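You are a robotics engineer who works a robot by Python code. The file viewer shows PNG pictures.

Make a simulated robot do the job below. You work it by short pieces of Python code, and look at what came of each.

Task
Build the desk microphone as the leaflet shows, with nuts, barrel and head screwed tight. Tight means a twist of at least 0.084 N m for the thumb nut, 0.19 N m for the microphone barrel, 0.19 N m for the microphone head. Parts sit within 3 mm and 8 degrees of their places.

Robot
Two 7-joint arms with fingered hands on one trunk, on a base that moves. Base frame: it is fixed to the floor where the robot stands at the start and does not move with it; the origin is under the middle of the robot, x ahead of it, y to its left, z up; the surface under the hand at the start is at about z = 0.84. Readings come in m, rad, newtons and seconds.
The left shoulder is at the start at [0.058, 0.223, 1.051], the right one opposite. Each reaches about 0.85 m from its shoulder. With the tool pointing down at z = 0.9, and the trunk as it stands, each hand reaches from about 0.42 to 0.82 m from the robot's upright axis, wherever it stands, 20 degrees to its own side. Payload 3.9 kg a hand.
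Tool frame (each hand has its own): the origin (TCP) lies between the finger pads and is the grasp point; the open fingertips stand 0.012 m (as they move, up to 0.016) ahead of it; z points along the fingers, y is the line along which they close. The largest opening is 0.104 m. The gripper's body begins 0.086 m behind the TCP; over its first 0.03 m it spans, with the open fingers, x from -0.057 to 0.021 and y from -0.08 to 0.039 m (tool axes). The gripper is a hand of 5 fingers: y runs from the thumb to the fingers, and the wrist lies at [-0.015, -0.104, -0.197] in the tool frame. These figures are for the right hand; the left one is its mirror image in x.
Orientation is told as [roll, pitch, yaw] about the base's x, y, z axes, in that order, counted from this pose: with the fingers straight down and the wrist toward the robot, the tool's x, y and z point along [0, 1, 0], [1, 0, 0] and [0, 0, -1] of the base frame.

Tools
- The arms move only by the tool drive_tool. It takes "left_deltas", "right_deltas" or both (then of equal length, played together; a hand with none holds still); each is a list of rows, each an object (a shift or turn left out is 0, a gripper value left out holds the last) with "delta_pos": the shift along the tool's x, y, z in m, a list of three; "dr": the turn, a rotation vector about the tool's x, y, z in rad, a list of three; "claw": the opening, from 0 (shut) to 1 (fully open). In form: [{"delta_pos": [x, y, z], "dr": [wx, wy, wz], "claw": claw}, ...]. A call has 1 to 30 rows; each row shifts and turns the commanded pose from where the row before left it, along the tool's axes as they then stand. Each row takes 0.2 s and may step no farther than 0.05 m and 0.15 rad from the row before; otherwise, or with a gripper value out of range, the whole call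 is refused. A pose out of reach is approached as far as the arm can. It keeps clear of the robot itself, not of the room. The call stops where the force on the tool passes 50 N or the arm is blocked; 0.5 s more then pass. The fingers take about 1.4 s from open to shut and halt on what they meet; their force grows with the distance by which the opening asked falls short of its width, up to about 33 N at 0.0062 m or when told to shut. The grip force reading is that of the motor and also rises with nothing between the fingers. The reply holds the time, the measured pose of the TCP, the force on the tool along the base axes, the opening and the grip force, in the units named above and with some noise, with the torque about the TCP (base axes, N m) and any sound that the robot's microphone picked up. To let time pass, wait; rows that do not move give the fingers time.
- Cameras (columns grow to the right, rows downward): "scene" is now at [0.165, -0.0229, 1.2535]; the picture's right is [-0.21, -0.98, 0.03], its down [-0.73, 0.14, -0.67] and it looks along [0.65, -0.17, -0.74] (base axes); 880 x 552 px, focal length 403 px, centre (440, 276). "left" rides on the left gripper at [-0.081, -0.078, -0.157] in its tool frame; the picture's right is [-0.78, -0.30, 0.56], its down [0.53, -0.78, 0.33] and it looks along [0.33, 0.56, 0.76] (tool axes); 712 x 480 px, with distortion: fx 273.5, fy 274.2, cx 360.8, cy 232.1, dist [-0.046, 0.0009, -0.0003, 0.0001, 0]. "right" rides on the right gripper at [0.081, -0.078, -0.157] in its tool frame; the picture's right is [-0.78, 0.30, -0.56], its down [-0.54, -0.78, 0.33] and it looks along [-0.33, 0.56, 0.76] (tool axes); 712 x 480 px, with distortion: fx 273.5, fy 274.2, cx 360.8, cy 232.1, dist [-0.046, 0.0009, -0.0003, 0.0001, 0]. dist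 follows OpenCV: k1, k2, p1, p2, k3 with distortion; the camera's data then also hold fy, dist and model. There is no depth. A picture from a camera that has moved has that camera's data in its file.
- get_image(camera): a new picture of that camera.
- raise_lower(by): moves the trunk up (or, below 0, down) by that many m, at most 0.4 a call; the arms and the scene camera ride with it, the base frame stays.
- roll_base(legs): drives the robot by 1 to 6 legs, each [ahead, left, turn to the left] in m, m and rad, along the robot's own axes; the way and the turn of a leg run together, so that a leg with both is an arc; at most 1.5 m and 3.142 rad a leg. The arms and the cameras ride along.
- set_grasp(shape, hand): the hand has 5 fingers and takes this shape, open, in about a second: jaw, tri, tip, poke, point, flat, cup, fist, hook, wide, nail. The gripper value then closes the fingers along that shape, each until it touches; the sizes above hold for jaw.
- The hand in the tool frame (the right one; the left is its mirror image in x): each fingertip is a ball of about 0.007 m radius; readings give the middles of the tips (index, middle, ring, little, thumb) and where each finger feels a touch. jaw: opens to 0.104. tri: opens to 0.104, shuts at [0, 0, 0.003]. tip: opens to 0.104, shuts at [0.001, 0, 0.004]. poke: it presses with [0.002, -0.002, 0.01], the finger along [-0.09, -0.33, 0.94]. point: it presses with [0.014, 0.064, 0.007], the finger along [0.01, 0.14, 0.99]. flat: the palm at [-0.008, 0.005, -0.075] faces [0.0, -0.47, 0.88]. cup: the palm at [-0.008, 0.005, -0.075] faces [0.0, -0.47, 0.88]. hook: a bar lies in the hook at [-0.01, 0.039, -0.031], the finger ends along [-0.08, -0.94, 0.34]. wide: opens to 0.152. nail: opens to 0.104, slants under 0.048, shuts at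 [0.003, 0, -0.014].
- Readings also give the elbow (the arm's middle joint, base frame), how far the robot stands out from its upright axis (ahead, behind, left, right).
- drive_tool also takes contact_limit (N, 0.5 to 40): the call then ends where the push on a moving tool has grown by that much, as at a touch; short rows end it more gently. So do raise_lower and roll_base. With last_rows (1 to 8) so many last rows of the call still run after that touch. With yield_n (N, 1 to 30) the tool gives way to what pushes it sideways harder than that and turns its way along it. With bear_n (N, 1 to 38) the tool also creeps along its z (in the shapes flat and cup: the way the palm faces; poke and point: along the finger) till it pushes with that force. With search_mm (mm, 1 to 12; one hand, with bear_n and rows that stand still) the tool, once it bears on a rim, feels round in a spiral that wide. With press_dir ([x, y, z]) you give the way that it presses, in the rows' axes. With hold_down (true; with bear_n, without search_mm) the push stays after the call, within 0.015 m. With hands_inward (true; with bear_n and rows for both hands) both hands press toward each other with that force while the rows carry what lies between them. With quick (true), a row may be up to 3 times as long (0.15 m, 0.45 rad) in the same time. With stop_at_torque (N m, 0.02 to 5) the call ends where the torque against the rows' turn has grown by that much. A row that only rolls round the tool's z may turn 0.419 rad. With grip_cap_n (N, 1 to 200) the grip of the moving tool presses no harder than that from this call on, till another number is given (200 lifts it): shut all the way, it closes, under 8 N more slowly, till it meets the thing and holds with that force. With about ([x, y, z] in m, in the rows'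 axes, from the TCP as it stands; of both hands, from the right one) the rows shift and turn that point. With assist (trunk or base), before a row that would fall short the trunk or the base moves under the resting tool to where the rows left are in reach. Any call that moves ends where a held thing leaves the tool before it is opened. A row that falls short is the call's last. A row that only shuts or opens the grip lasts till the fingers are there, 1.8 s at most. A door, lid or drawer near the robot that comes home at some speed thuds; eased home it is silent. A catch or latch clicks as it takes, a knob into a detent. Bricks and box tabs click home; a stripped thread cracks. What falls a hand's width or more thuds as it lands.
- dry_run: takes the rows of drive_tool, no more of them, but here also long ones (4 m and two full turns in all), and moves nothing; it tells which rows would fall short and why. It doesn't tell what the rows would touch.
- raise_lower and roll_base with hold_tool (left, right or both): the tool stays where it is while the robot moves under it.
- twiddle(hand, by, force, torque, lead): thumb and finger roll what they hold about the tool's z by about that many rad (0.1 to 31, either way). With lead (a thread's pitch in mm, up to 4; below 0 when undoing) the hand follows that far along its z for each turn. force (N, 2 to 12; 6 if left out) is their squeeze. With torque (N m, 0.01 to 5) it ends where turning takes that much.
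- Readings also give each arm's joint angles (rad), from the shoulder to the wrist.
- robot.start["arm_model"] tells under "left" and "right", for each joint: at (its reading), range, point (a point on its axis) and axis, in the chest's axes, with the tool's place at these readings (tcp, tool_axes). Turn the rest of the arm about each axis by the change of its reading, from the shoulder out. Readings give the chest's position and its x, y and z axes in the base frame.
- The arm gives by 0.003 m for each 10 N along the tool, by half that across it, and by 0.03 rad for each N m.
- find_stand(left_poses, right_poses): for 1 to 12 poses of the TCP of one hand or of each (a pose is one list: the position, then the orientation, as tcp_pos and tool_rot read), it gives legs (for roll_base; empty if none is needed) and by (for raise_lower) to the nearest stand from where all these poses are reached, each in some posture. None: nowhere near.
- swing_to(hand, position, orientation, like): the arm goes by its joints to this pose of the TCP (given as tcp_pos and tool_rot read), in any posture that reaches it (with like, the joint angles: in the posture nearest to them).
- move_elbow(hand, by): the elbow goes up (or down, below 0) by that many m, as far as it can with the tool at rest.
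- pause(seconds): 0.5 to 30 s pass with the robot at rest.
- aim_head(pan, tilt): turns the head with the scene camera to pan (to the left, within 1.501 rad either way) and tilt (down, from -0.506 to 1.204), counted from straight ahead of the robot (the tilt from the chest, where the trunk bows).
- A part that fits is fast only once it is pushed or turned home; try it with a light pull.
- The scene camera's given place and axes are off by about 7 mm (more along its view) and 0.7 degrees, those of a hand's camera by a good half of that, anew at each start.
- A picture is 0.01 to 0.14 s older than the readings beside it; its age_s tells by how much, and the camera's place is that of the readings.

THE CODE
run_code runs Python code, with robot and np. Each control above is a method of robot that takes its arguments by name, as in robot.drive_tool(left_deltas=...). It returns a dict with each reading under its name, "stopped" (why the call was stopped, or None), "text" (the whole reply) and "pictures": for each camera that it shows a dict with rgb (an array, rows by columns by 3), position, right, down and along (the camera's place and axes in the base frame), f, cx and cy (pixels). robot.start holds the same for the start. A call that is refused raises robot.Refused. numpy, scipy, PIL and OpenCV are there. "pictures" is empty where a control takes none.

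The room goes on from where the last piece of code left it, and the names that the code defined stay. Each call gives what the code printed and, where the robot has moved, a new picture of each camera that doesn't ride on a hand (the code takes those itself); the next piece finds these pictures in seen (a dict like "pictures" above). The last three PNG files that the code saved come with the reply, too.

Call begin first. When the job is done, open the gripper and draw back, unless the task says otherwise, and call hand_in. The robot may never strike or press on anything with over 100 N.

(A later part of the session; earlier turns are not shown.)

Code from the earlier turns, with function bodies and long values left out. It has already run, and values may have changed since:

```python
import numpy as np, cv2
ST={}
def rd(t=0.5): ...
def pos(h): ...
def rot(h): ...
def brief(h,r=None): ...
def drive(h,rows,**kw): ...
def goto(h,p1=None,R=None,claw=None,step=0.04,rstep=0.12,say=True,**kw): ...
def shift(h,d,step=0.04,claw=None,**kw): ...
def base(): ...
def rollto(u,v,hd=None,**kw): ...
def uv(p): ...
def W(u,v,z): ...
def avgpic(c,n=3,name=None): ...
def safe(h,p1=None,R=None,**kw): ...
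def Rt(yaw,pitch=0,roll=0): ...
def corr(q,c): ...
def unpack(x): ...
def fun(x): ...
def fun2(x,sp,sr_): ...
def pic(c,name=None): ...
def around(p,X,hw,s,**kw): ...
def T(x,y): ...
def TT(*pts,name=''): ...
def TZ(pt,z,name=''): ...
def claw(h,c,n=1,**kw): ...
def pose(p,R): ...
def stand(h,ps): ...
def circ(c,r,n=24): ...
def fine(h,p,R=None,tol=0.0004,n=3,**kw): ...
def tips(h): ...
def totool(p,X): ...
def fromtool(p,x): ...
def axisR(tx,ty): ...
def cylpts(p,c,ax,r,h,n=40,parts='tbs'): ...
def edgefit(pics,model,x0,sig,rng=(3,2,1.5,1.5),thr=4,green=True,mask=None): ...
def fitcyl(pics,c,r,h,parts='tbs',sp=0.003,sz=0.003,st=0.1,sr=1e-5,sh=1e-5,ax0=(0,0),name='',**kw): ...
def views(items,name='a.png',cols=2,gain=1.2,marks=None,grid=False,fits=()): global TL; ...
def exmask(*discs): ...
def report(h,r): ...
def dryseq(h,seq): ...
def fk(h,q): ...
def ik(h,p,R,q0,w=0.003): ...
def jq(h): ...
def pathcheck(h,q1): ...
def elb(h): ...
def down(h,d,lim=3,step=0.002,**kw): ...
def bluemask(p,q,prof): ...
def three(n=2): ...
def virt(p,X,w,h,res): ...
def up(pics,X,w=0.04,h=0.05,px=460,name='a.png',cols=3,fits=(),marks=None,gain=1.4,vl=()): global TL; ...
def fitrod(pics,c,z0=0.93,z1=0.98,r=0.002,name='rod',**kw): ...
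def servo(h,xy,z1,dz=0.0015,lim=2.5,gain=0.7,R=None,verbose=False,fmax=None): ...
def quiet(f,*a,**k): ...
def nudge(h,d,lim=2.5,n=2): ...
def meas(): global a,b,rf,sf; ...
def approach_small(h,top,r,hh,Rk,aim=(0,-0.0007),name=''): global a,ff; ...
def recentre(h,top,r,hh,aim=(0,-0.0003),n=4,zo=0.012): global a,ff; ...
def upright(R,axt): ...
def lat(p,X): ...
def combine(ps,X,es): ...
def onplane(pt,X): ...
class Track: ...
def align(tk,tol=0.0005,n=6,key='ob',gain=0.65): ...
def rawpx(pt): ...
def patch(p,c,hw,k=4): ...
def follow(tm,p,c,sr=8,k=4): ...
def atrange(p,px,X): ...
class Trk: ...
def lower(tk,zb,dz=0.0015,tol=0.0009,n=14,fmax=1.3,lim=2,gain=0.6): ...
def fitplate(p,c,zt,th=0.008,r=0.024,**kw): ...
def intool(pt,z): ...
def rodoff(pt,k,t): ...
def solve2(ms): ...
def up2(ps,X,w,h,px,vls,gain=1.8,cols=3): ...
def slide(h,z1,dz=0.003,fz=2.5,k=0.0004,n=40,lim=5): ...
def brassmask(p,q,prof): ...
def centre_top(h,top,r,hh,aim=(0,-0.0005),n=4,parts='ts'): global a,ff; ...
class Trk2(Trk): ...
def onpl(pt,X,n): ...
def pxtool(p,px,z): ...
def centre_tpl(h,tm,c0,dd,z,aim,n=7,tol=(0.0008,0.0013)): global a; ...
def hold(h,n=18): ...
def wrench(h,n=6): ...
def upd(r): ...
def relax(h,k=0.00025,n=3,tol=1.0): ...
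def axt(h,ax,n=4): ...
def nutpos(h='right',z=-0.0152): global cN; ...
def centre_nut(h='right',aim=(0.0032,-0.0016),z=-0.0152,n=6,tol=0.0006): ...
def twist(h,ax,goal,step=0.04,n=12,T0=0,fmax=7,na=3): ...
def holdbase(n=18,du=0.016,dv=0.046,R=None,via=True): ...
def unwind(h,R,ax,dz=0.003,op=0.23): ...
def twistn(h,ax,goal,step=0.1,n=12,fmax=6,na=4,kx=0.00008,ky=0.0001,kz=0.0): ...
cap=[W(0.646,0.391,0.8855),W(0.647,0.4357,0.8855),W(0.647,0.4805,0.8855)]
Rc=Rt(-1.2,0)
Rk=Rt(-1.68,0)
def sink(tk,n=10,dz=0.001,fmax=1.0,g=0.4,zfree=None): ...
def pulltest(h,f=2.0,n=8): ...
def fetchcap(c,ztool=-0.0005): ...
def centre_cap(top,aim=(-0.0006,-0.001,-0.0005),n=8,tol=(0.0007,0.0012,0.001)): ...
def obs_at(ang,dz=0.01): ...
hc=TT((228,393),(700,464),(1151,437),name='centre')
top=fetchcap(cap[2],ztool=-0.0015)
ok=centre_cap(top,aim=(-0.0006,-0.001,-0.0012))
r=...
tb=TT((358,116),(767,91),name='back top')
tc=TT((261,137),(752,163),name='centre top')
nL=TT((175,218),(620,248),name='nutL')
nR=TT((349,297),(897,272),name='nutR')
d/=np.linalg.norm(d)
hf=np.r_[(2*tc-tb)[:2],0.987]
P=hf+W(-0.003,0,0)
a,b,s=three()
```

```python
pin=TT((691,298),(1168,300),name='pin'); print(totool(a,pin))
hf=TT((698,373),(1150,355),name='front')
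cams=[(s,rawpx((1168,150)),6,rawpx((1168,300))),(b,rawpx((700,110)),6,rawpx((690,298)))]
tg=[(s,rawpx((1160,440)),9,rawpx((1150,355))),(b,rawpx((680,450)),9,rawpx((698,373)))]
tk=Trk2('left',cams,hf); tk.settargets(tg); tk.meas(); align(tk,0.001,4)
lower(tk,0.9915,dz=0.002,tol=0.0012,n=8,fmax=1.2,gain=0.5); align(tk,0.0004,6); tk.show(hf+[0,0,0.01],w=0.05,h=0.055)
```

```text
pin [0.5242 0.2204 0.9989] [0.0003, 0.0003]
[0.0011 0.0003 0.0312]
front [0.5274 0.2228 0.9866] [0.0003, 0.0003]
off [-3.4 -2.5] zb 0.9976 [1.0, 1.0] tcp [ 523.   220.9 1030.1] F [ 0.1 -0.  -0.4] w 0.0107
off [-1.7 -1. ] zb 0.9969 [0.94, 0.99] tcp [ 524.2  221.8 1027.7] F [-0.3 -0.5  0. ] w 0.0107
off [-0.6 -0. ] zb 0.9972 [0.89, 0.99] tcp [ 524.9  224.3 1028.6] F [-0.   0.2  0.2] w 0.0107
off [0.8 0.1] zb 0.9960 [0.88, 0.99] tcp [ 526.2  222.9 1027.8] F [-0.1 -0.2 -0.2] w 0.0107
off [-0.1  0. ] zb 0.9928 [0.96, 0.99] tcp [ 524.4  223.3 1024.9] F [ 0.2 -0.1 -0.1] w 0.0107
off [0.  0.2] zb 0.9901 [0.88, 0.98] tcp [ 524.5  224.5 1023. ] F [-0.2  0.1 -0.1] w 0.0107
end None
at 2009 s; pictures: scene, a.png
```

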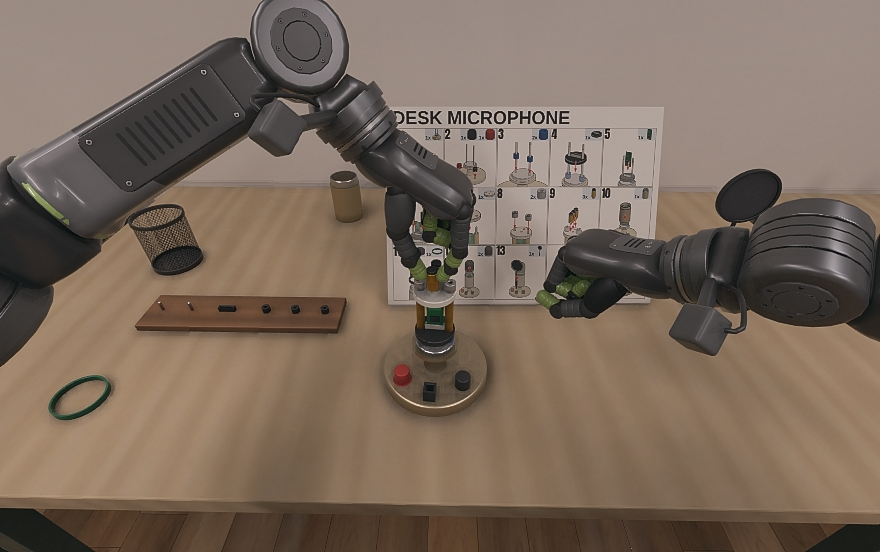

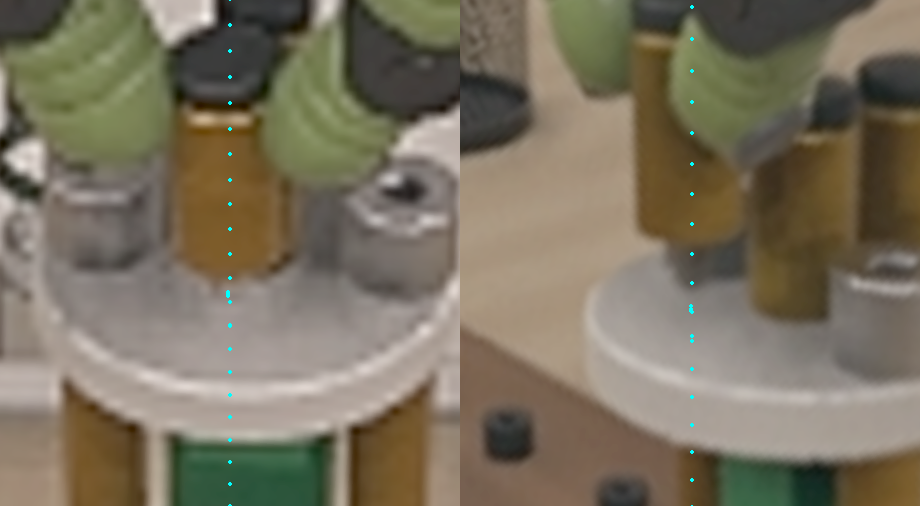

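```python
sink(tk,9,zfree=0.9875); tk.show(hf+[0,0,0.01],w=0.05,h=0.055)
```

```text
off [0.1 0.2] zb 0.9902 [0.87, 0.98] tcp [ 524.4  224.5 1023. ] F [ 0.  -0.1 -0.1] w 0.0108
off [ 0.3 -0.4] zb 0.9873 [0.96, 0.98] tcp [ 524.8  225.6 1020.1] F [-0.  -0.3 -0.4] w 0.0102
off [ 0.5 -0.1] zb 0.9872 [0.96, 0.98] tcp [ 524.7  225.5 1020.2] F [-0.  -0.1 -0.5] w 0.0102
off [ 0.5 -0.2] zb 0.9859 [0.94, 0.98] tcp [ 524.7  223.3 1019.4] F [0.3 0.1 0. ] w 0.0102
off [-0.1  0.7] zb 0.9843 [0.92, 0.97] tcp [ 524.5  224.8 1017.9] F [0.1 0.1 0.1] w 0.0102
off [ 0.3 -0.1] zb 0.9827 [0.97, 0.97] tcp [ 525.5  223.5 1017.1] F [-0.4 -0.2 -0.2] w 0.0102
off [-0.9 -0.2] zb 0.9811 [0.87, 0.96] tcp [ 524.1  223.6 1014.9] F [-0.2  0.2  0. ] w 0.0102
off [-0.9 -0.2] zb 0.9811 [0.87, 0.96] tcp [ 524.1  223.6 1014.9] F [ 0.   0.1 -0.4] w 0.0102
off [-0.8 -0.2] zb 0.9796 [0.91, 0.95] tcp [ 524.9  224.4 1014.6] F [-0.1 -0.2  0.2] w 0.0102
at 2021 s; pictures: scene, a.png
```

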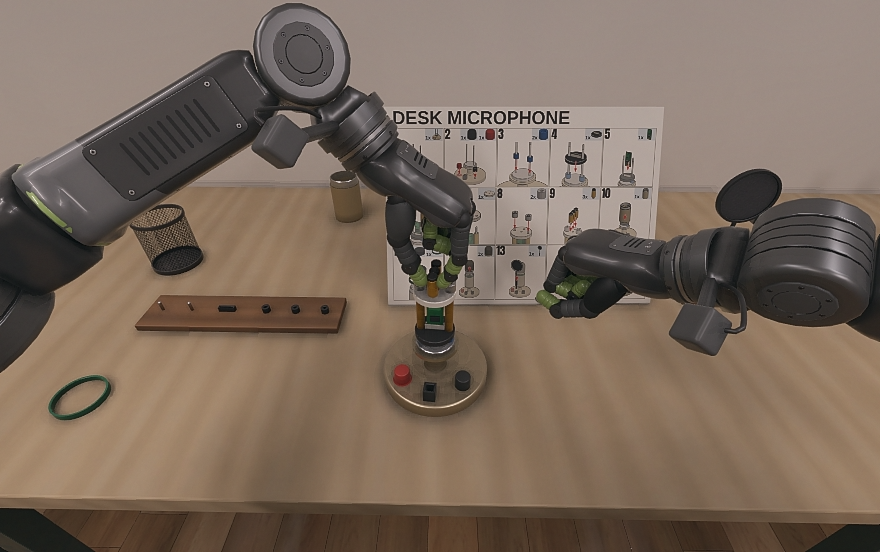

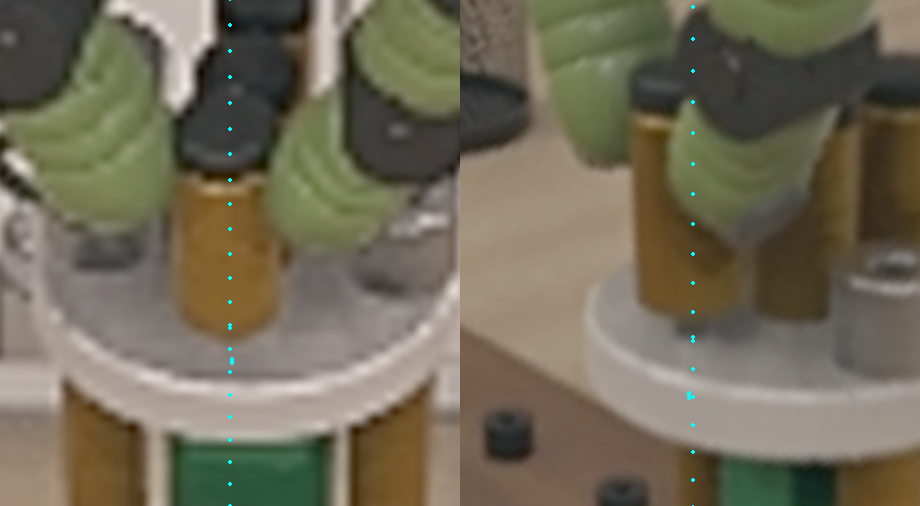

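```python
r=drive('left',[{}]*10,bear_n=2); report('left',r)
r=drive('left',[{}]*8,bear_n=6); report('left',r); print(ST['left_touch'])
shift('left',np.array(ST['left_mean force'])*[0.0002,0.0002,0]+[0,0,0.002])
print(pulltest('left',1.5))
claw('left',0.19); shift('left',[0,0,0.05],step=0.008)
a,b,s=three(); up([a,b,s],hc+[0,0,0.0],0.07,0.09,460,vl=[hc])
```

```text
None ['heard: snap']
at [0.5251 0.2236 1.0093] rpy [-0.001  0.002 -2.096] F [ 0.3 -1.   2.6] w 0.0103 g 5.7
None []
at [0.5249 0.2245 1.0075] rpy [ 0.001  0.002 -2.096] F [ 0.4 -1.1  6.2] w 0.0104 g 6.5
[[-0.0011, 0.0057, 0.0036], None, None, None, [-0.0004, -0.0059, 0.0015]]
  z 1.0083 Fz 1.45
  z 1.0083 Fz 1.24
  z 1.0085 Fz 0.4
  z 1.0096 Fz -1.14
  z 1.0115 Fz -2.8
True
at 2034 s; pictures: scene, a.png
```

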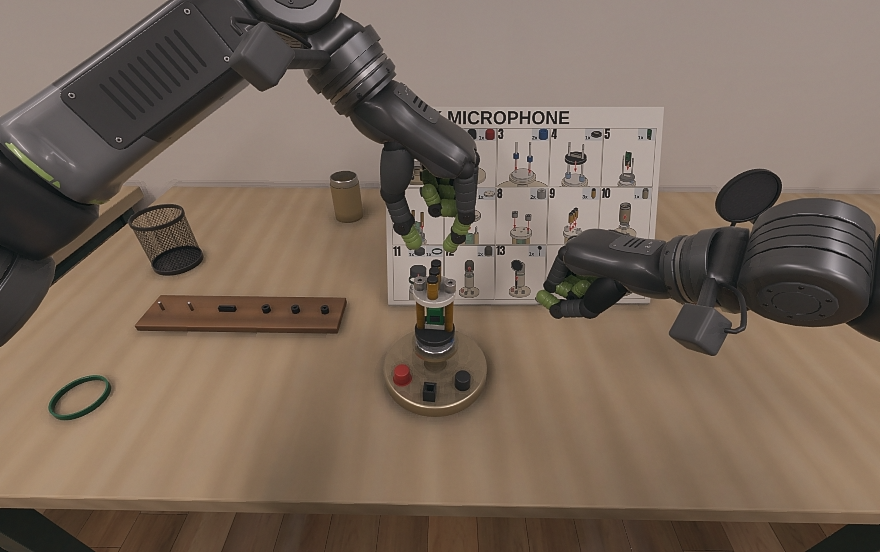

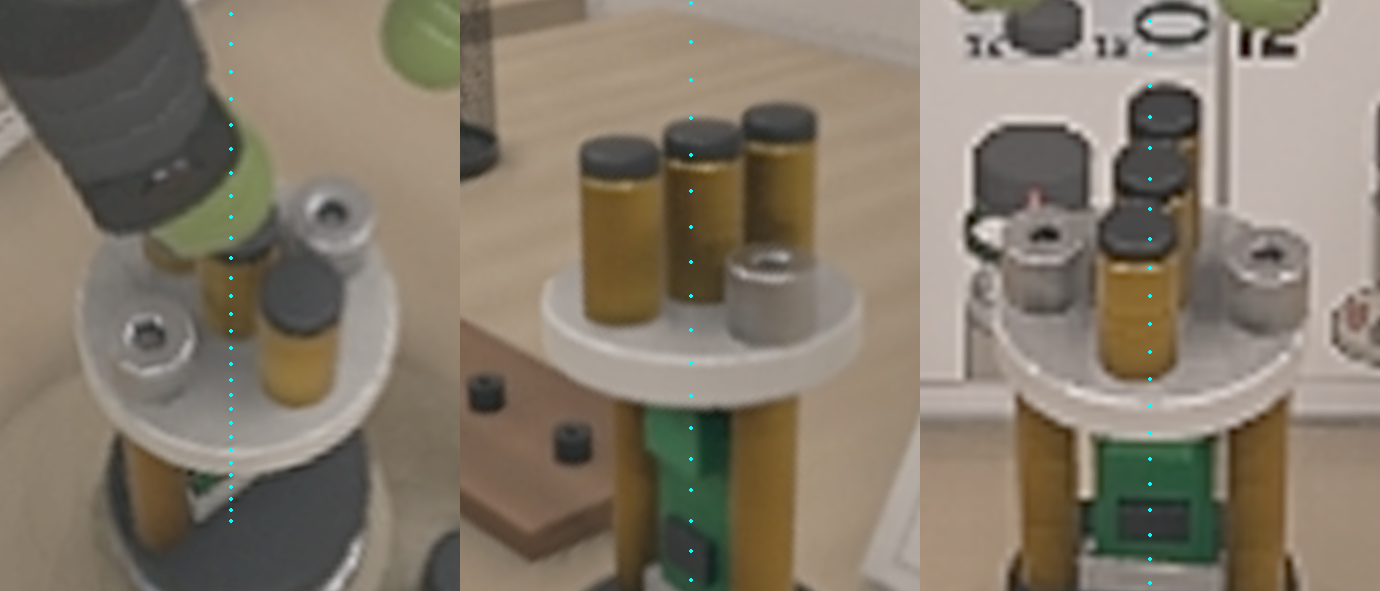

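```python
goto('left',W(0.55,0.40,1.07),Rt(-1.3,-0.2),say=False)
safe('right',*obs_at(-0.35,-0.03),step=0.02)
b=avgpic('right',3); s=avgpic('scene',2)
up([b,s],hc*[1,1,0]+[0,0,0.955],0.07,0.085,700,vl=[hc],gain=1.7)
```

```text
R t=2038 p [ 0.5497 -0.1538  0.9145] rpy [ 0.007 -0.353  0.536] F [-0.3, -0.6, 0.9] T [-0.02, 0.0, 0.0] w 0.0003 g 0.0 | stop: None
at 2038 s; pictures: scene, a.png
```

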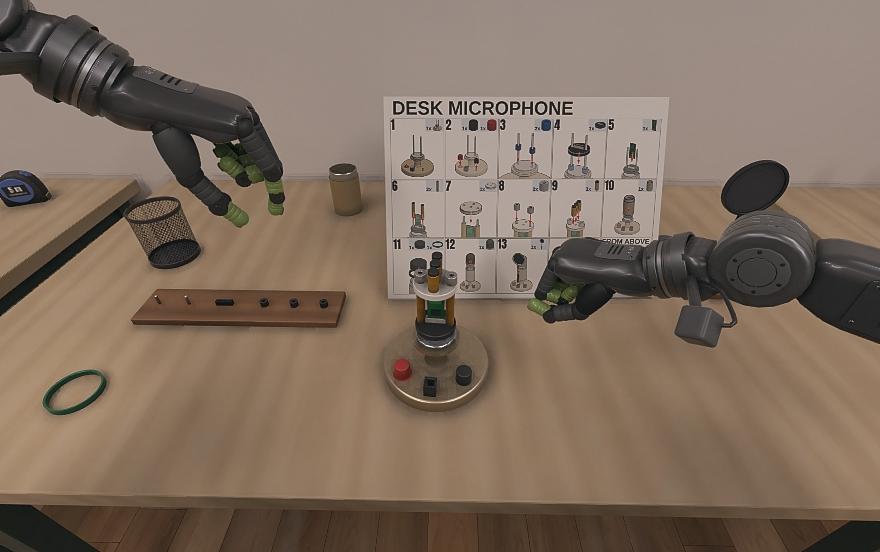

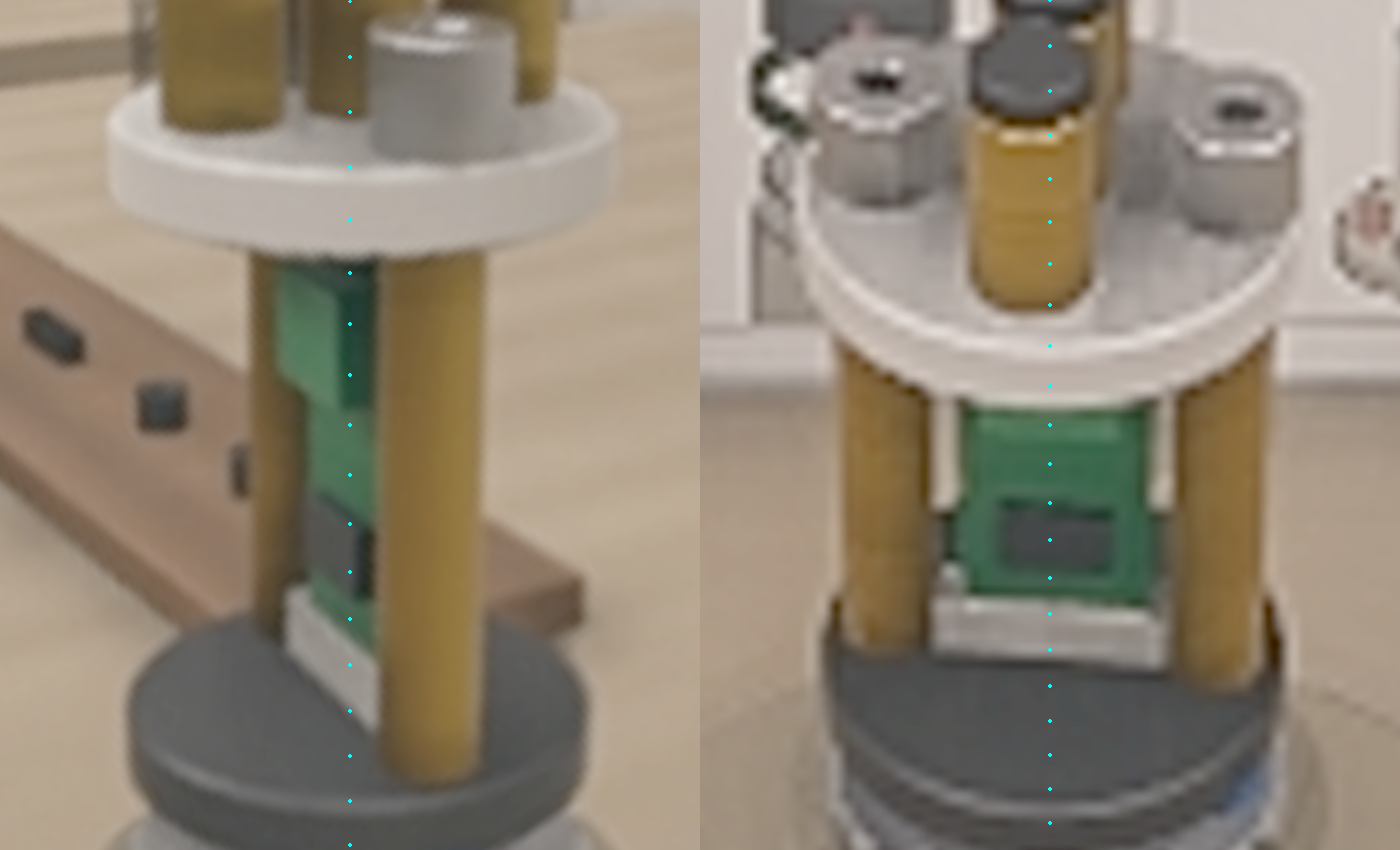

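```python
goto('right',pos('right')+W(-0.03,-0.05,0.08),say=False)
safe('right',W(0.42,-0.10,1.08),Rt(0.6,-0.2)); elb('right')
upd(robot.set_grasp(shape='tri',hand='left'))
rollto(0.19,0.33); print(base(), uv(pos('left')),uv(pos('right')))
bar=W(0.956,0.411,0.9345); Rb=Rt(-0.7,0)
print(dryseq('left',[(bar+[0,0,0.08],Rb),(bar+[0,0,-0.025],Rb)]))
s=avgpic('scene',2); views([(s,bar+[0,0,-0.04],(50,50),8)],marks=circ(bar,0.029))
```

```text
R t=2041 p [ 0.3423 -0.2641  1.0823] rpy [ 0.002 -0.195  0.176] F [-0.5, 0.2, 0.1] T [0.0, -0.03, 0.01] w 0.0003 g 0.1 | stop: None
elbow [ 0.1184 -0.3342  1.0723] [ 2.231  1.529 -1.304  2.077  1.937 -1.367  0.094]
base uv [ 0.194   0.3258 -0.42  ] None []
[ 0.3096  0.219  -0.42  ] [0.7156 0.5064 1.0689] [0.5797 0.0055 1.0842]
left hand would fall short: row 4, 5, 6 (row 4: the arm is stretched; short by 0.03 m and 0.07 rad; the last pose is in reach with the trunk moved by -0.05 m; with assist the robot looks for a place from which the rows are in reach)
at 2044 s; pictures: scene, a.png
```

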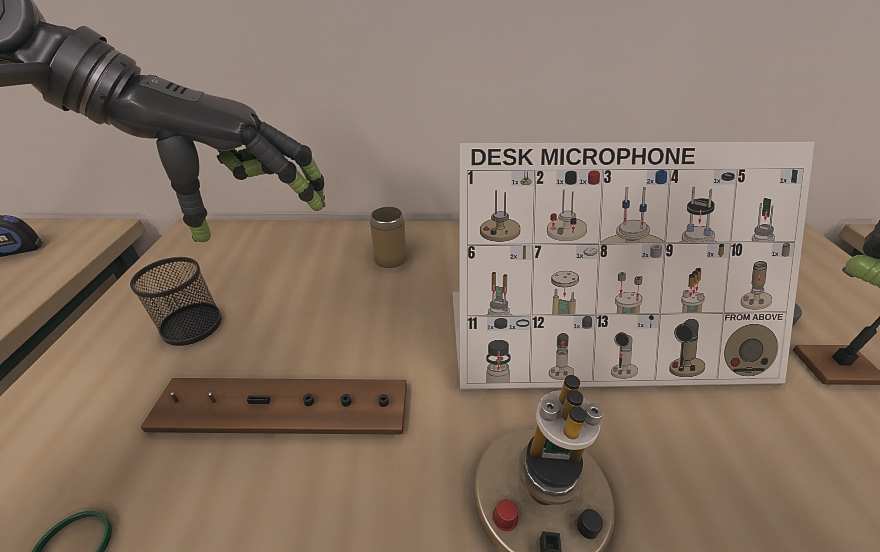

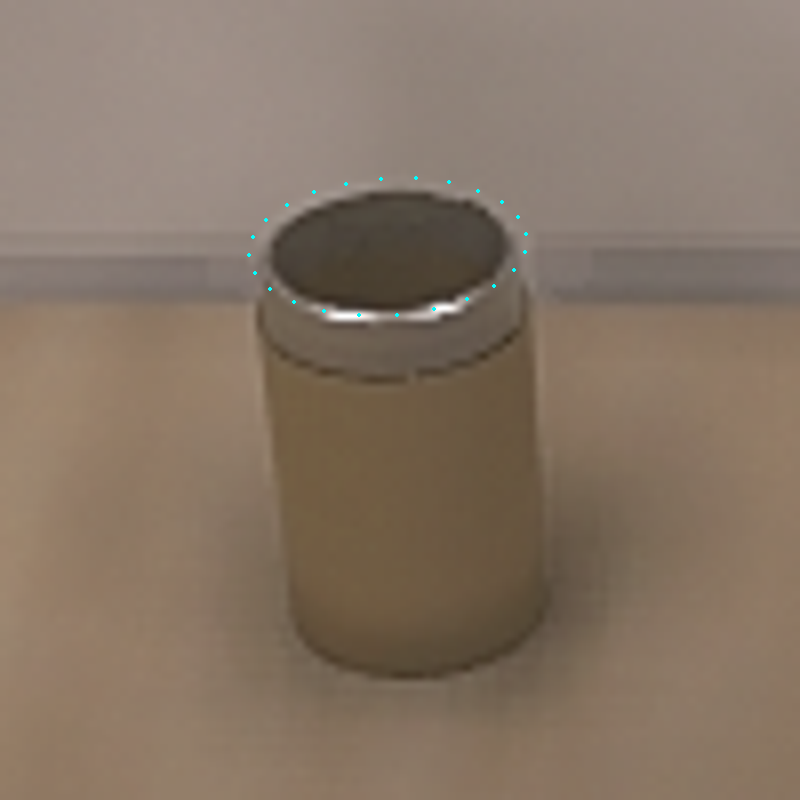

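```python
fb=fitcyl([s],bar+[0,0,-0.012],0.029,0.082,parts='bs',sz=0.0001,st=1e-4,sr=0.001,sp=0.01,name='barrel')
for y in (-0.45,-0.25):
    Rb=Rt(y,0); print(y,dryseq('left',[(bar+[0,0,0.05],Rb),(bar+[0,0,-0.025],Rb)]))
print(ST['trunk travel left (down, up)'],ST['stands out'],ST['chest position'])
views([(s,np.array([755,272]),(36,36),9),(s,np.array([497,350]),(36,36),9),(s,np.array([562,350]),(36,36),9),(s,np.array([625,350]),(36,36),9)],cols=2)
```

```text
barrel top [0.9574 0.4112 0.9225] bot [0.9574 0.4112 0.8405] lean(u,v) deg [ 0. -0.] r 0.0291 h 0.0820 {'n': [68], 'inl': 67, 'med': 0.12}
-0.45 left hand would fall short: row 4 (row 4: the arm is stretched; short by 0.003 m and 0.017 rad; another posture of the arm reaches the last pose; with assist the robot looks for a place from which the rows are in reach)
-0.25 every row is in reach
[-0.175, 0.216] [0.583, 0.424, 0.536, 0.616] [0.3257, 0.212, 1.0555]
at 2046 s; pictures: scene, a.png
```

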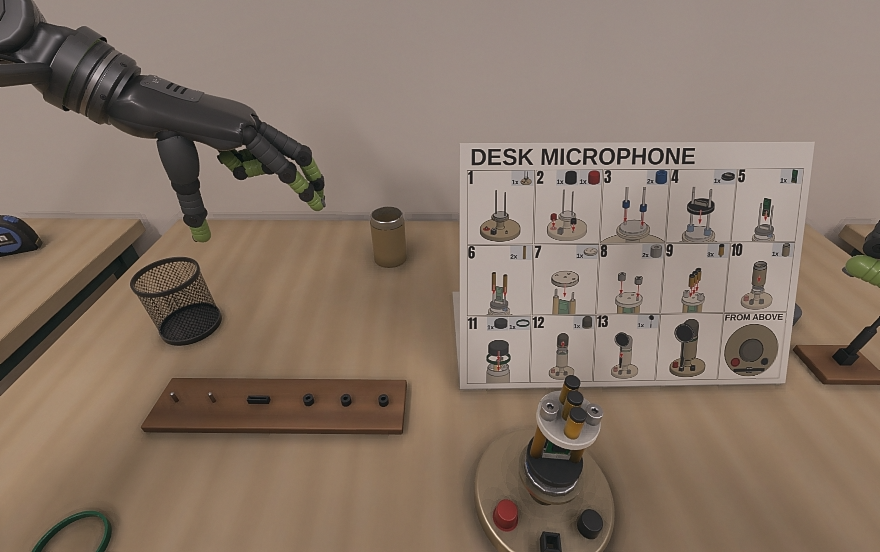

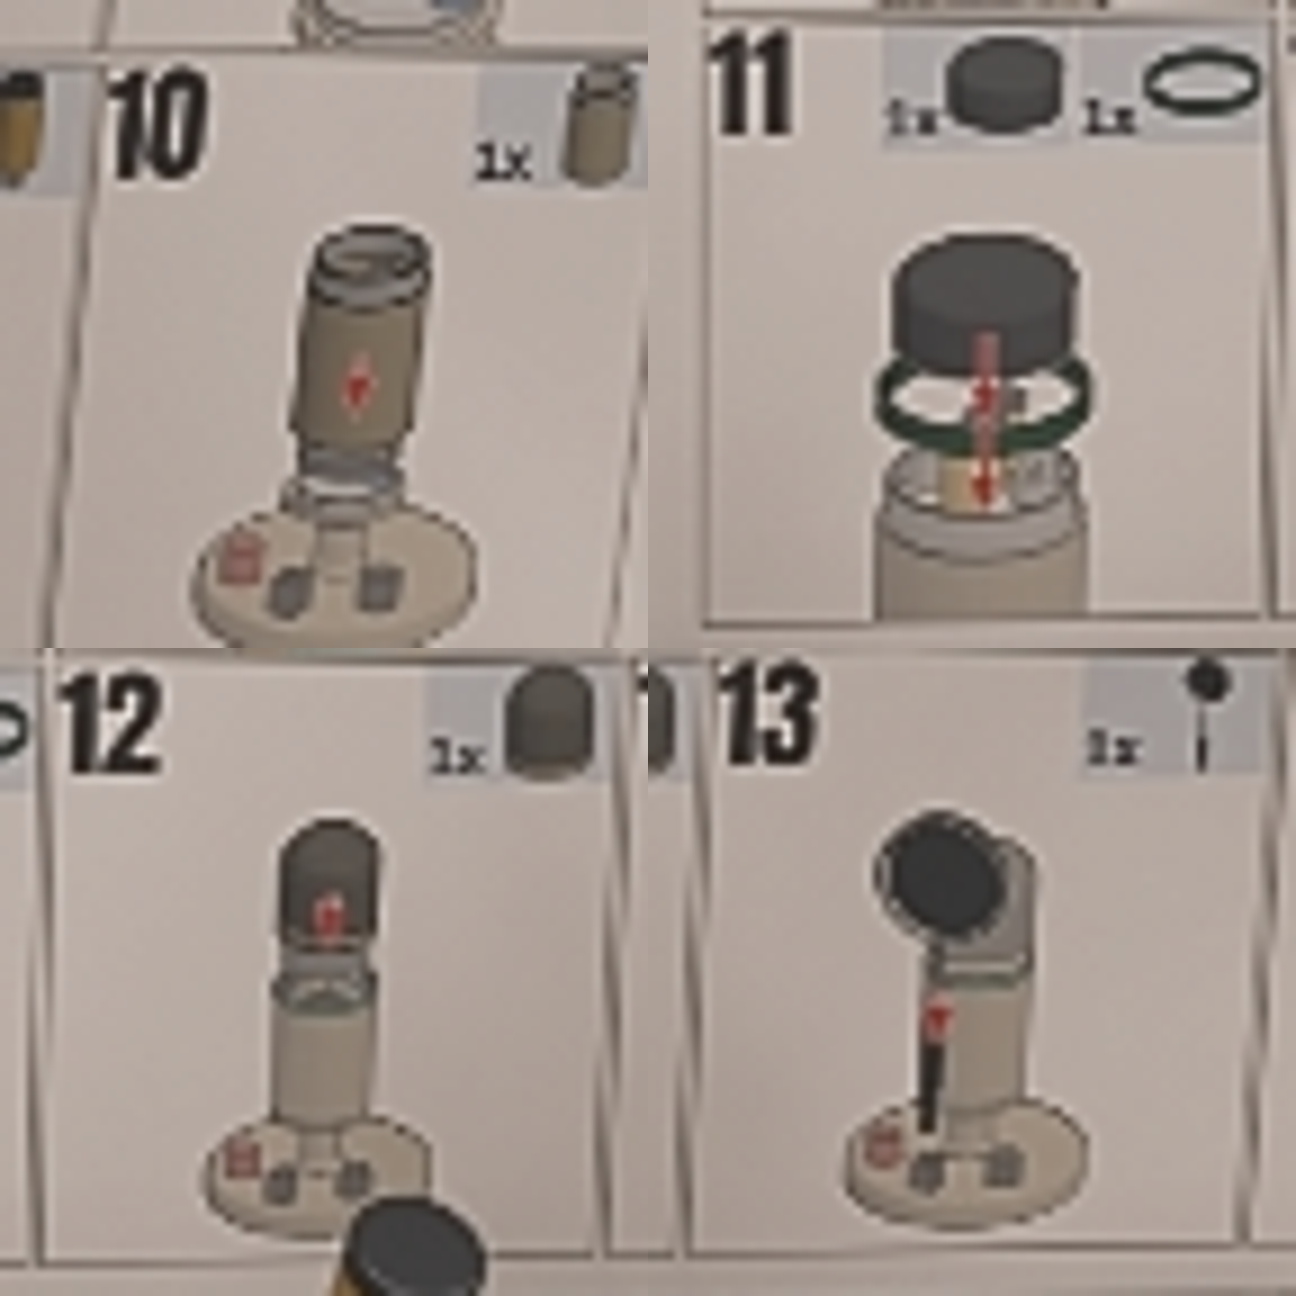

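```python
bar=W(0.9574,0.4112,0.934); Rb=Rt(-0.3,0)
claw('left',0.8)
safe('left',W(0.80,0.45,1.04),Rb,say=False)
goto('left',bar+W(-0.05,0.02,0.07),Rb,step=0.02,contact_limit=4)
goto('left',bar+[0,0,0.03],Rb,step=0.02,contact_limit=4); print(ST['left_fingertips'])
a=avgpic('left',2); s=avgpic('scene',2)
fb=fitcyl([a,s],bar+[0,0,-0.0115],0.0291,0.082,parts='bs',sz=0.0001,st=1e-4,sr=0.0005,sp=0.01,name='barrel',rng=(5,3,2,1.5))
up([a,s],bar+[0,0,-0.03],0.16,0.18,600,fits=[fb])
```

```text
L t=2058 p [1.005  0.0279 1.0033] rpy [ 0.    -0.001 -0.715] F [0.3, 0.4, -0.7] T [-0.01, 0.01, 0.01] w 0.0841 g 0.0 | stop: None
L t=2061 p [ 1.042  -0.0123  0.9654] rpy [ 0.    -0.001 -0.715] F [0.0, 0.5, -1.4] T [0.03, 0.0, 0.01] w 0.0841 g 0.0 | stop: None
[[-0.0087, 0.0482, 0.0039], [0.0086, 0.0482, 0.0046], [0.0254, -0.0065, -0.0554], [0.0362, -0.0077, -0.0611], [0.0002, -0.0487, 0.0031]]
barrel top [0.9591 0.4112 0.9214] bot [0.9591 0.4112 0.8394] lean(u,v) deg [ 0. -0.] r 0.0293 h 0.0820 {'n': [49, 68], 'inl': 88, 'med': 0.15}
at 2061 s; pictures: scene, a.png
```

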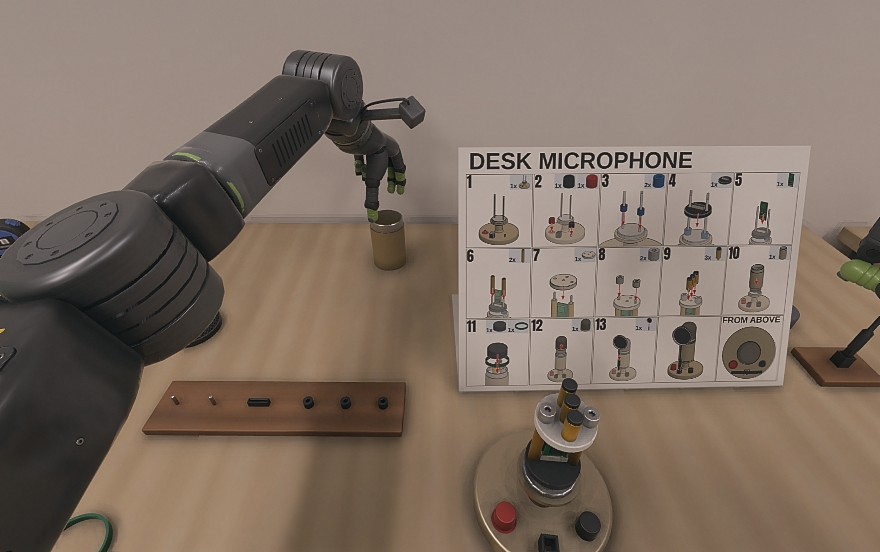

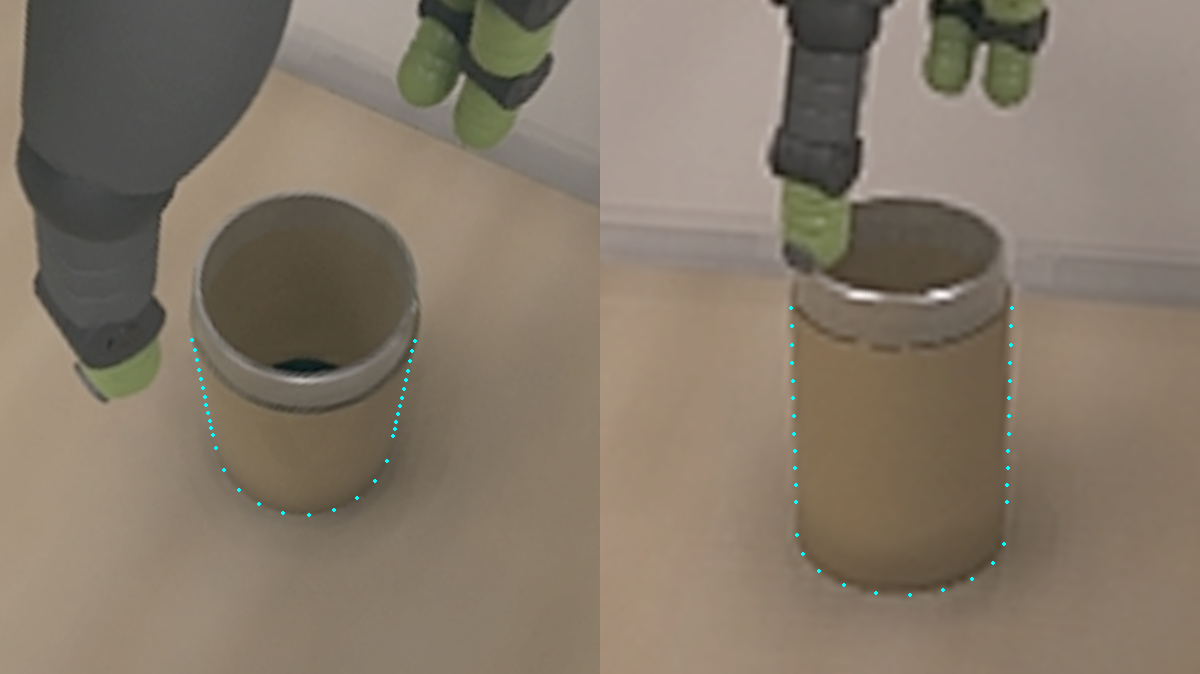

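```python
bar=np.r_[fb['top'][:2],0.934]
goto('left',np.r_[bar[:2],0.911],Rb,step=0.006,contact_limit=3)
for i in range(3):
    a=avgpic('left',2); ff=quiet(fitcyl,[a],bar+[0,0,-0.0125],0.0292,0.082,parts='bs',sz=0.0001,st=1e-4,sr=0.0002,sp=0.01,rng=(4,3,2,1.5)); t=totool(a,ff['top']); print((t*1000).round(1),ff['r'])
    if np.hypot(t[0],t[1])<0.001: break
    nudge('left',rot('left')@np.r_[0.7*t[:2],0],lim=3)
up([a],bar+[0,0,-0.03],0.14,0.15,600,fits=[ff])
```

```text
L t=2065 p [ 1.0414 -0.015   0.9101] rpy [ 0.001  0.001 -0.724] F [-0.4, -0.1, -0.1] T [-0.03, -0.01, 0.03] w 0.0841 g 0.0 | stop: None
[  3.3   0.4 -11.4] 0.029373450696237674
[ -0.2   0.4 -10.4] 0.029249307519872845
at 2066 s; pictures: scene, a.png
```

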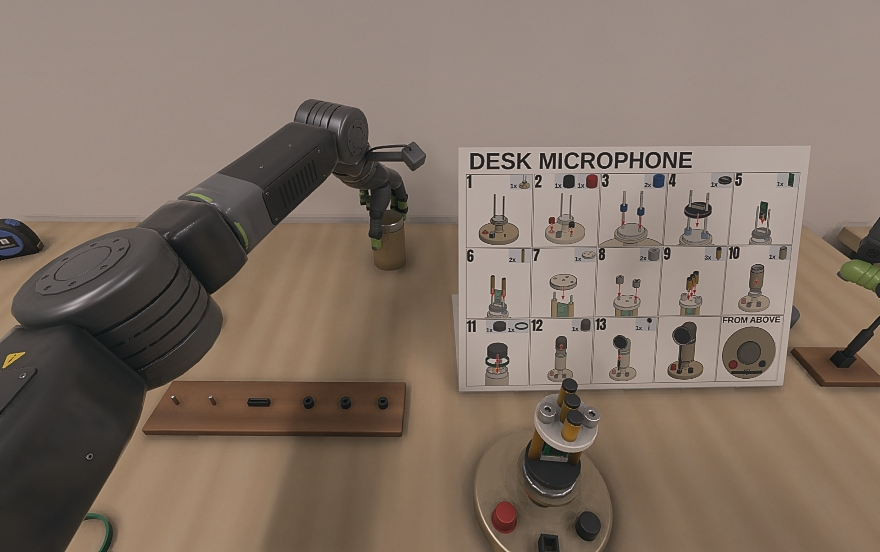

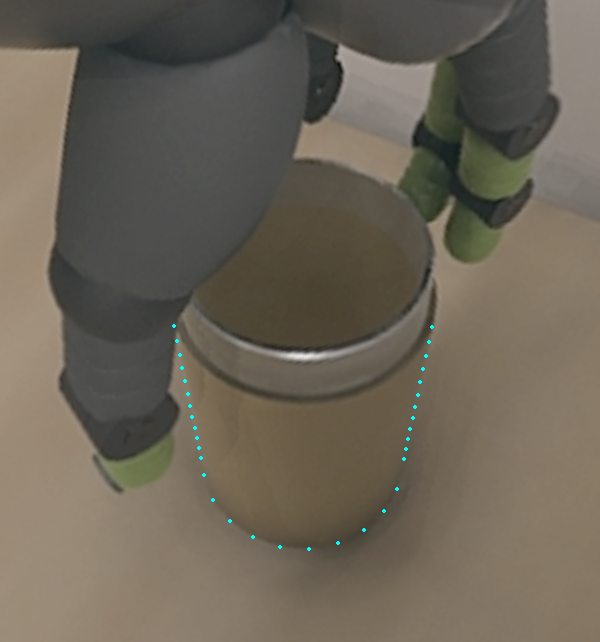

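```python
nudge('left',[0,0,0.005],lim=3)
claw('left',0.3,grip_cap_n=14); rd(1); brief('left'); print(rot('left').T@ST['left_mean force'],ST['left_fingertips'],ST['left_touch'])
r=shift('left',[0,0,0.03],step=0.005); rd(1); brief('left'); print(ST['left_mean force'],ST['left_touch'])
a=avgpic('left',2); s=avgpic('scene',2)
ff=fitcyl([a,s],pos('left')+[0,0,0.0055],0.0292,0.082,parts='bs',sz=0.002,st=0.05,sr=0.0002,sp=0.005,rng=(4,3,2,1.5)); print(totool(a,ff['top']),totool(a,ff['bot']))
up([a,s],pos('left')+[0,0,-0.025],0.14,0.16,600,fits=[ff])
```

```text
L t=2070 p [ 1.0423 -0.0136  0.9164] rpy [ 0.001  0.001 -0.724] F [0.5, -0.7, 0.4] T [0.04, 0.04, 0.0] w 0.0495 g 14.1 | stop: None
[ 0.4799  0.1496 -0.2997] [[-0.0088, 0.0301, 0.0036], [0.009, 0.032, 0.0034], [0.0241, -0.0047, -0.0647], [0.0375, -0.0056, -0.0712], [-0.0019, -0.0356, 0.0038]] [[-0.0079, 0.0253, 0.0041], [0.0078, 0.0271, 0.0041], None, None, [-0.0001, -0.0304, 0.0034]]
L t=2073 p [ 1.0442 -0.0131  0.9463] rpy [ 0.001  0.001 -0.724] F [0.4, 0.4, -0.5] T [0.03, -0.01, -0.01] w 0.0494 g 13.5 | stop: None
[0.25, -0.12, -1.6] [[-0.0081, 0.0261, 0.0046], [0.0075, 0.0272, 0.0036], None, None, [0.0007, -0.0311, 0.0033]]
 top [0.9692 0.4141 0.9471] bot [0.9574 0.413  0.8659] lean(u,v) deg [8.3 0.7] r 0.0294 h 0.0820 {'n': [53, 68], 'inl': 98, 'med': 0.23}
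[ 0.005   0.0085 -0.0008] [ 0.0003 -0.0024  0.0804]
at 2073 s; pictures: scene, a.png
```

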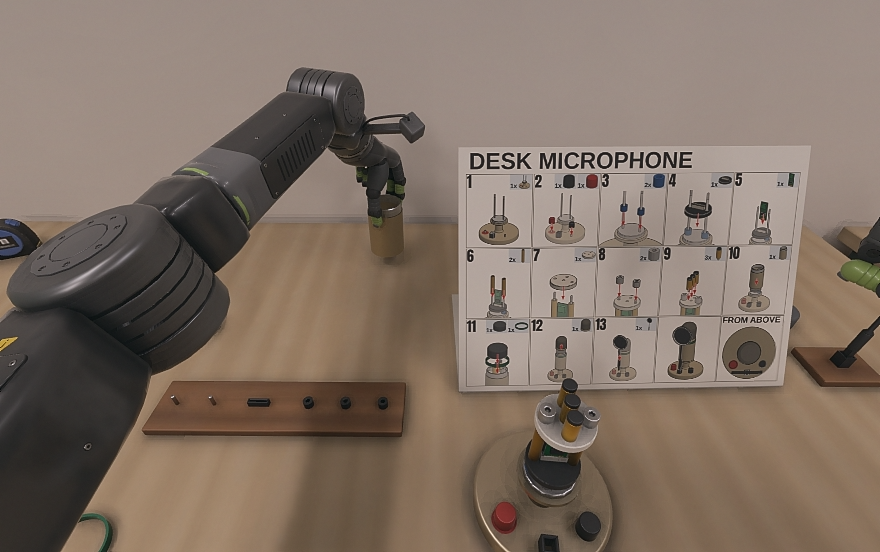

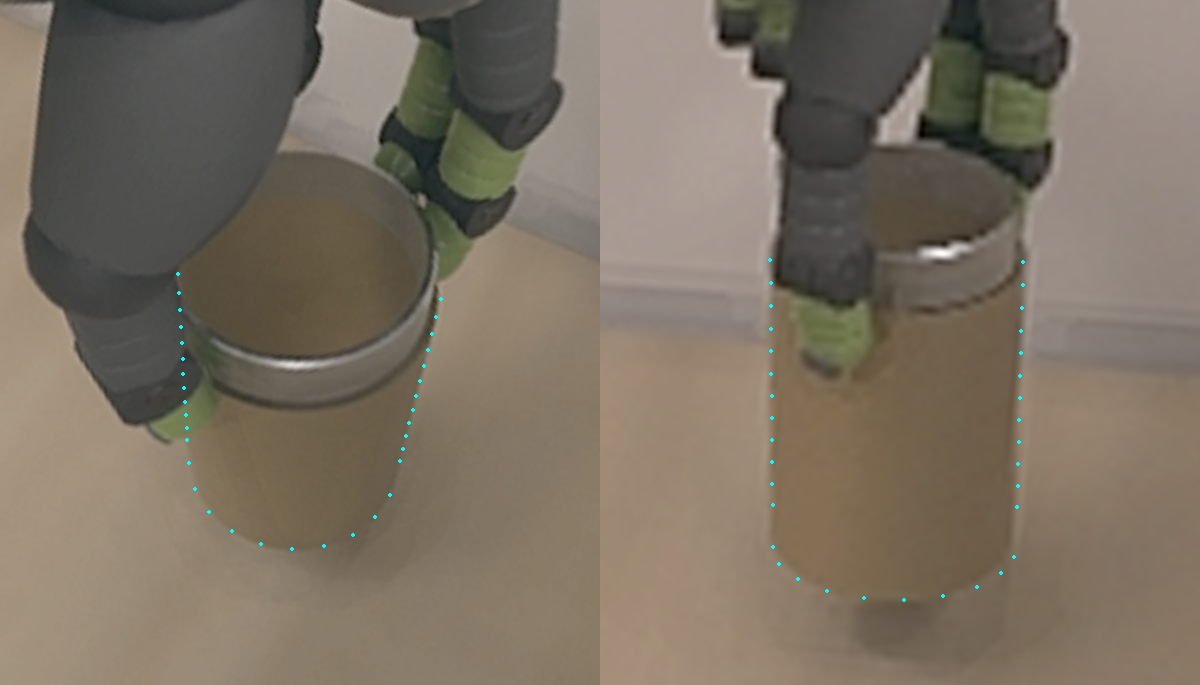

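```python
goto('left',pos('left')+W(-0.03,0.02,0.06),step=0.015,say=False)
goto('left',W(0.72,0.50,1.10),Rt(-0.2,0),step=0.02); print(ST['left_touch'])
rollto(0.03,0.217); rd(); print(uv(pos('left')),uv(pos('right')),ST['left_touch'],ST['left_mean force'])
safe('right',*obs_at(0.0,0.03),say=True); elb('right')
a,b,s=three(); up([b,s],hc*[1,1,0]+[0,0,0.96],0.12,0.2,450,vl=[hc])
```

```text
L t=2078 p [0.8588 0.1665 1.0959] rpy [-0.003  0.003 -0.621] F [-0.5, -1.1, -1.3] T [0.02, 0.03, -0.03] w 0.0489 g 14.4 | stop: None
  off by 0.0050 m 0.005 rad
[[-0.0076, 0.0256, 0.0033], [0.008, 0.0267, 0.0045], None, None, [-0.0001, -0.03, 0.0034]]
base uv [ 0.0245  0.2183 -0.422 ] None ['left_touch: [[-0.0075, 0.0257, 0.0044], [0.0079, 0.0266, 0.0038], -, -, [0.0, -0.0299, 0.0035]]']
[0.5532 0.3904 1.096 ] [ 0.4139 -0.1039  1.0832] [[-0.0079, 0.0257, 0.0037], [0.0083, 0.0274, 0.0038], None, None, [0.0006, -0.03, 0.0033]] [-0.2, -0.08, -2.05]
R t=2083 p [ 0.5999 -0.1584  0.9766] rpy [-0.004 -0.348  0.883] F [0.8, -0.1, -0.3] T [0.0, 0.04, -0.02] w 0.0003 g 0.1 | stop: None
elbow [ 0.3283 -0.2251  1.0639] [ 1.777  0.784 -1.389  1.422  2.222 -1.011 -0.798]
at 2083 s; pictures: scene, a.png
```

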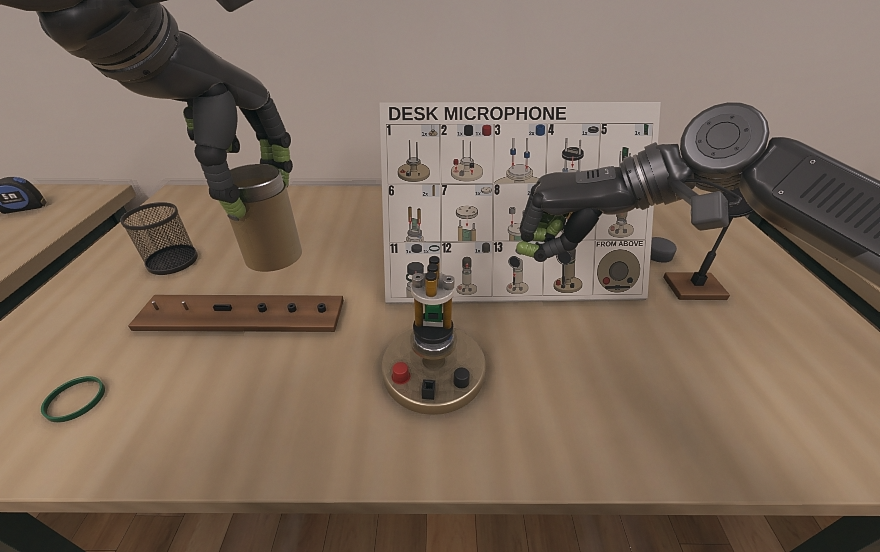

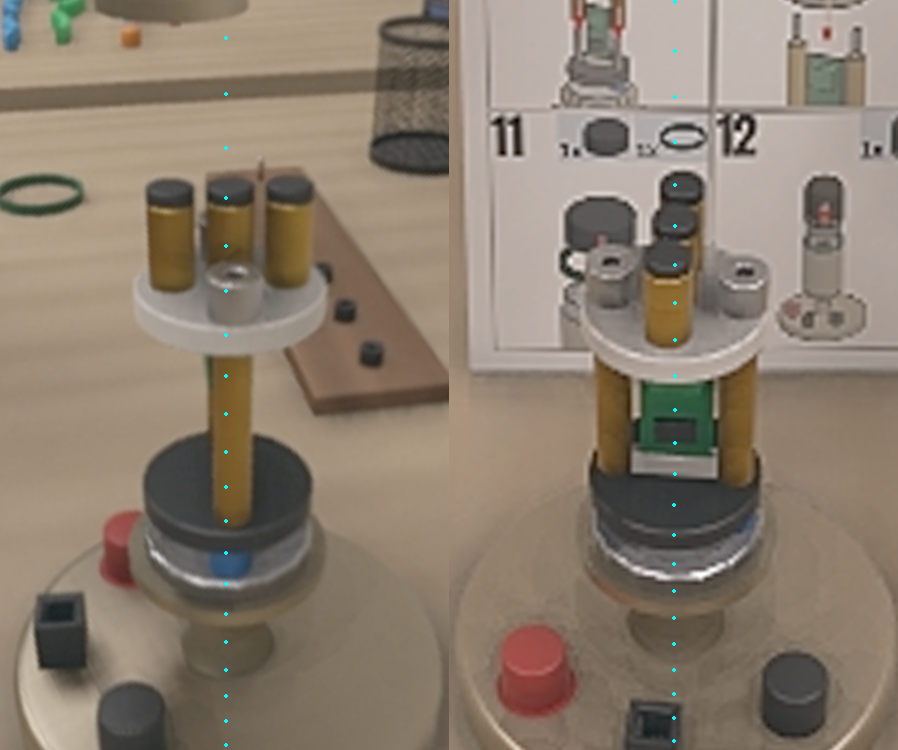

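```python
fd=fitcyl([b,s],hc*[1,1,0]+[0,0,0.9875],0.024,0.008,parts='tbs',sz=0.002,st=1e-4,sr=0.001,sh=0.001,name='disc',rng=(4,3,2,1.5))
fp=fitcyl([b,s],hc*[1,1,0]+[0,0,0.9235],0.024,0.008,parts='tbs',sz=0.003,st=1e-4,sr=0.001,sh=0.001,name='plate',rng=(4,3,2,1.5))
up([b,s],hc*[1,1,0]+[0,0,0.95],0.08,0.13,450,fits=[fd,fp],name='b.png')
ax_=fd['top'].copy(); Rb=Rt(-0.45,0)
goto('left',np.r_[(ax_-Rb@np.array([0,-0.002,0]))[:2],1.105],Rb,step=0.015,contact_limit=3); elb('left')
a,b,s=three()
ff=fitcyl([b,s],pos('left')+Rb@np.array([0,-0.002,-0.0055]),0.0292,0.082,parts='bs',sz=0.002,st=0.05,sr=0.0002,sp=0.005,rng=(5,3,2,1.5)); print(totool(a,ff['top']),totool(a,ff['bot']))
up([b,s],ax_*[1,1,0]+[0,0,1.04],0.12,0.18,500,fits=[ff],vl=[ax_])
```

```text
disc top [0.5413 0.2219 0.9871] bot [0.5413 0.2219 0.9801] lean(u,v) deg [0. 0.] r 0.0244 h 0.0070 {'n': [65, 64], 'inl': 70, 'med': 0.35}
plate top [0.5407 0.2214 0.9251] bot [0.5407 0.2214 0.9187] lean(u,v) deg [-0. -0.] r 0.0242 h 0.0064 {'n': [66, 58], 'inl': 93, 'med': 0.17}
L t=2092 p [ 0.584  -0.0193  1.1022] rpy [ 0.002 -0.003 -0.865] F [-0.2, -0.8, -1.4] T [-0.01, -0.04, -0.03] w 0.0488 g 14.0 | stop: None
elbow [0.3675 0.5473 1.182 ] [ 2.168  0.393 -1.333  1.592  1.513 -1.501  0.815]
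 top [0.5422 0.22   1.1076] bot [0.5428 0.2203 1.0256] lean(u,v) deg [-0.5 -0.2] r 0.0293 h 0.0820 {'n': [54, 62], 'inl': 87, 'med': 0.19}
[ 0.0008  0.0003 -0.0054] [0.0012 0.0005 0.0766]
at 2092 s; pictures: scene, b.png, a.png
```

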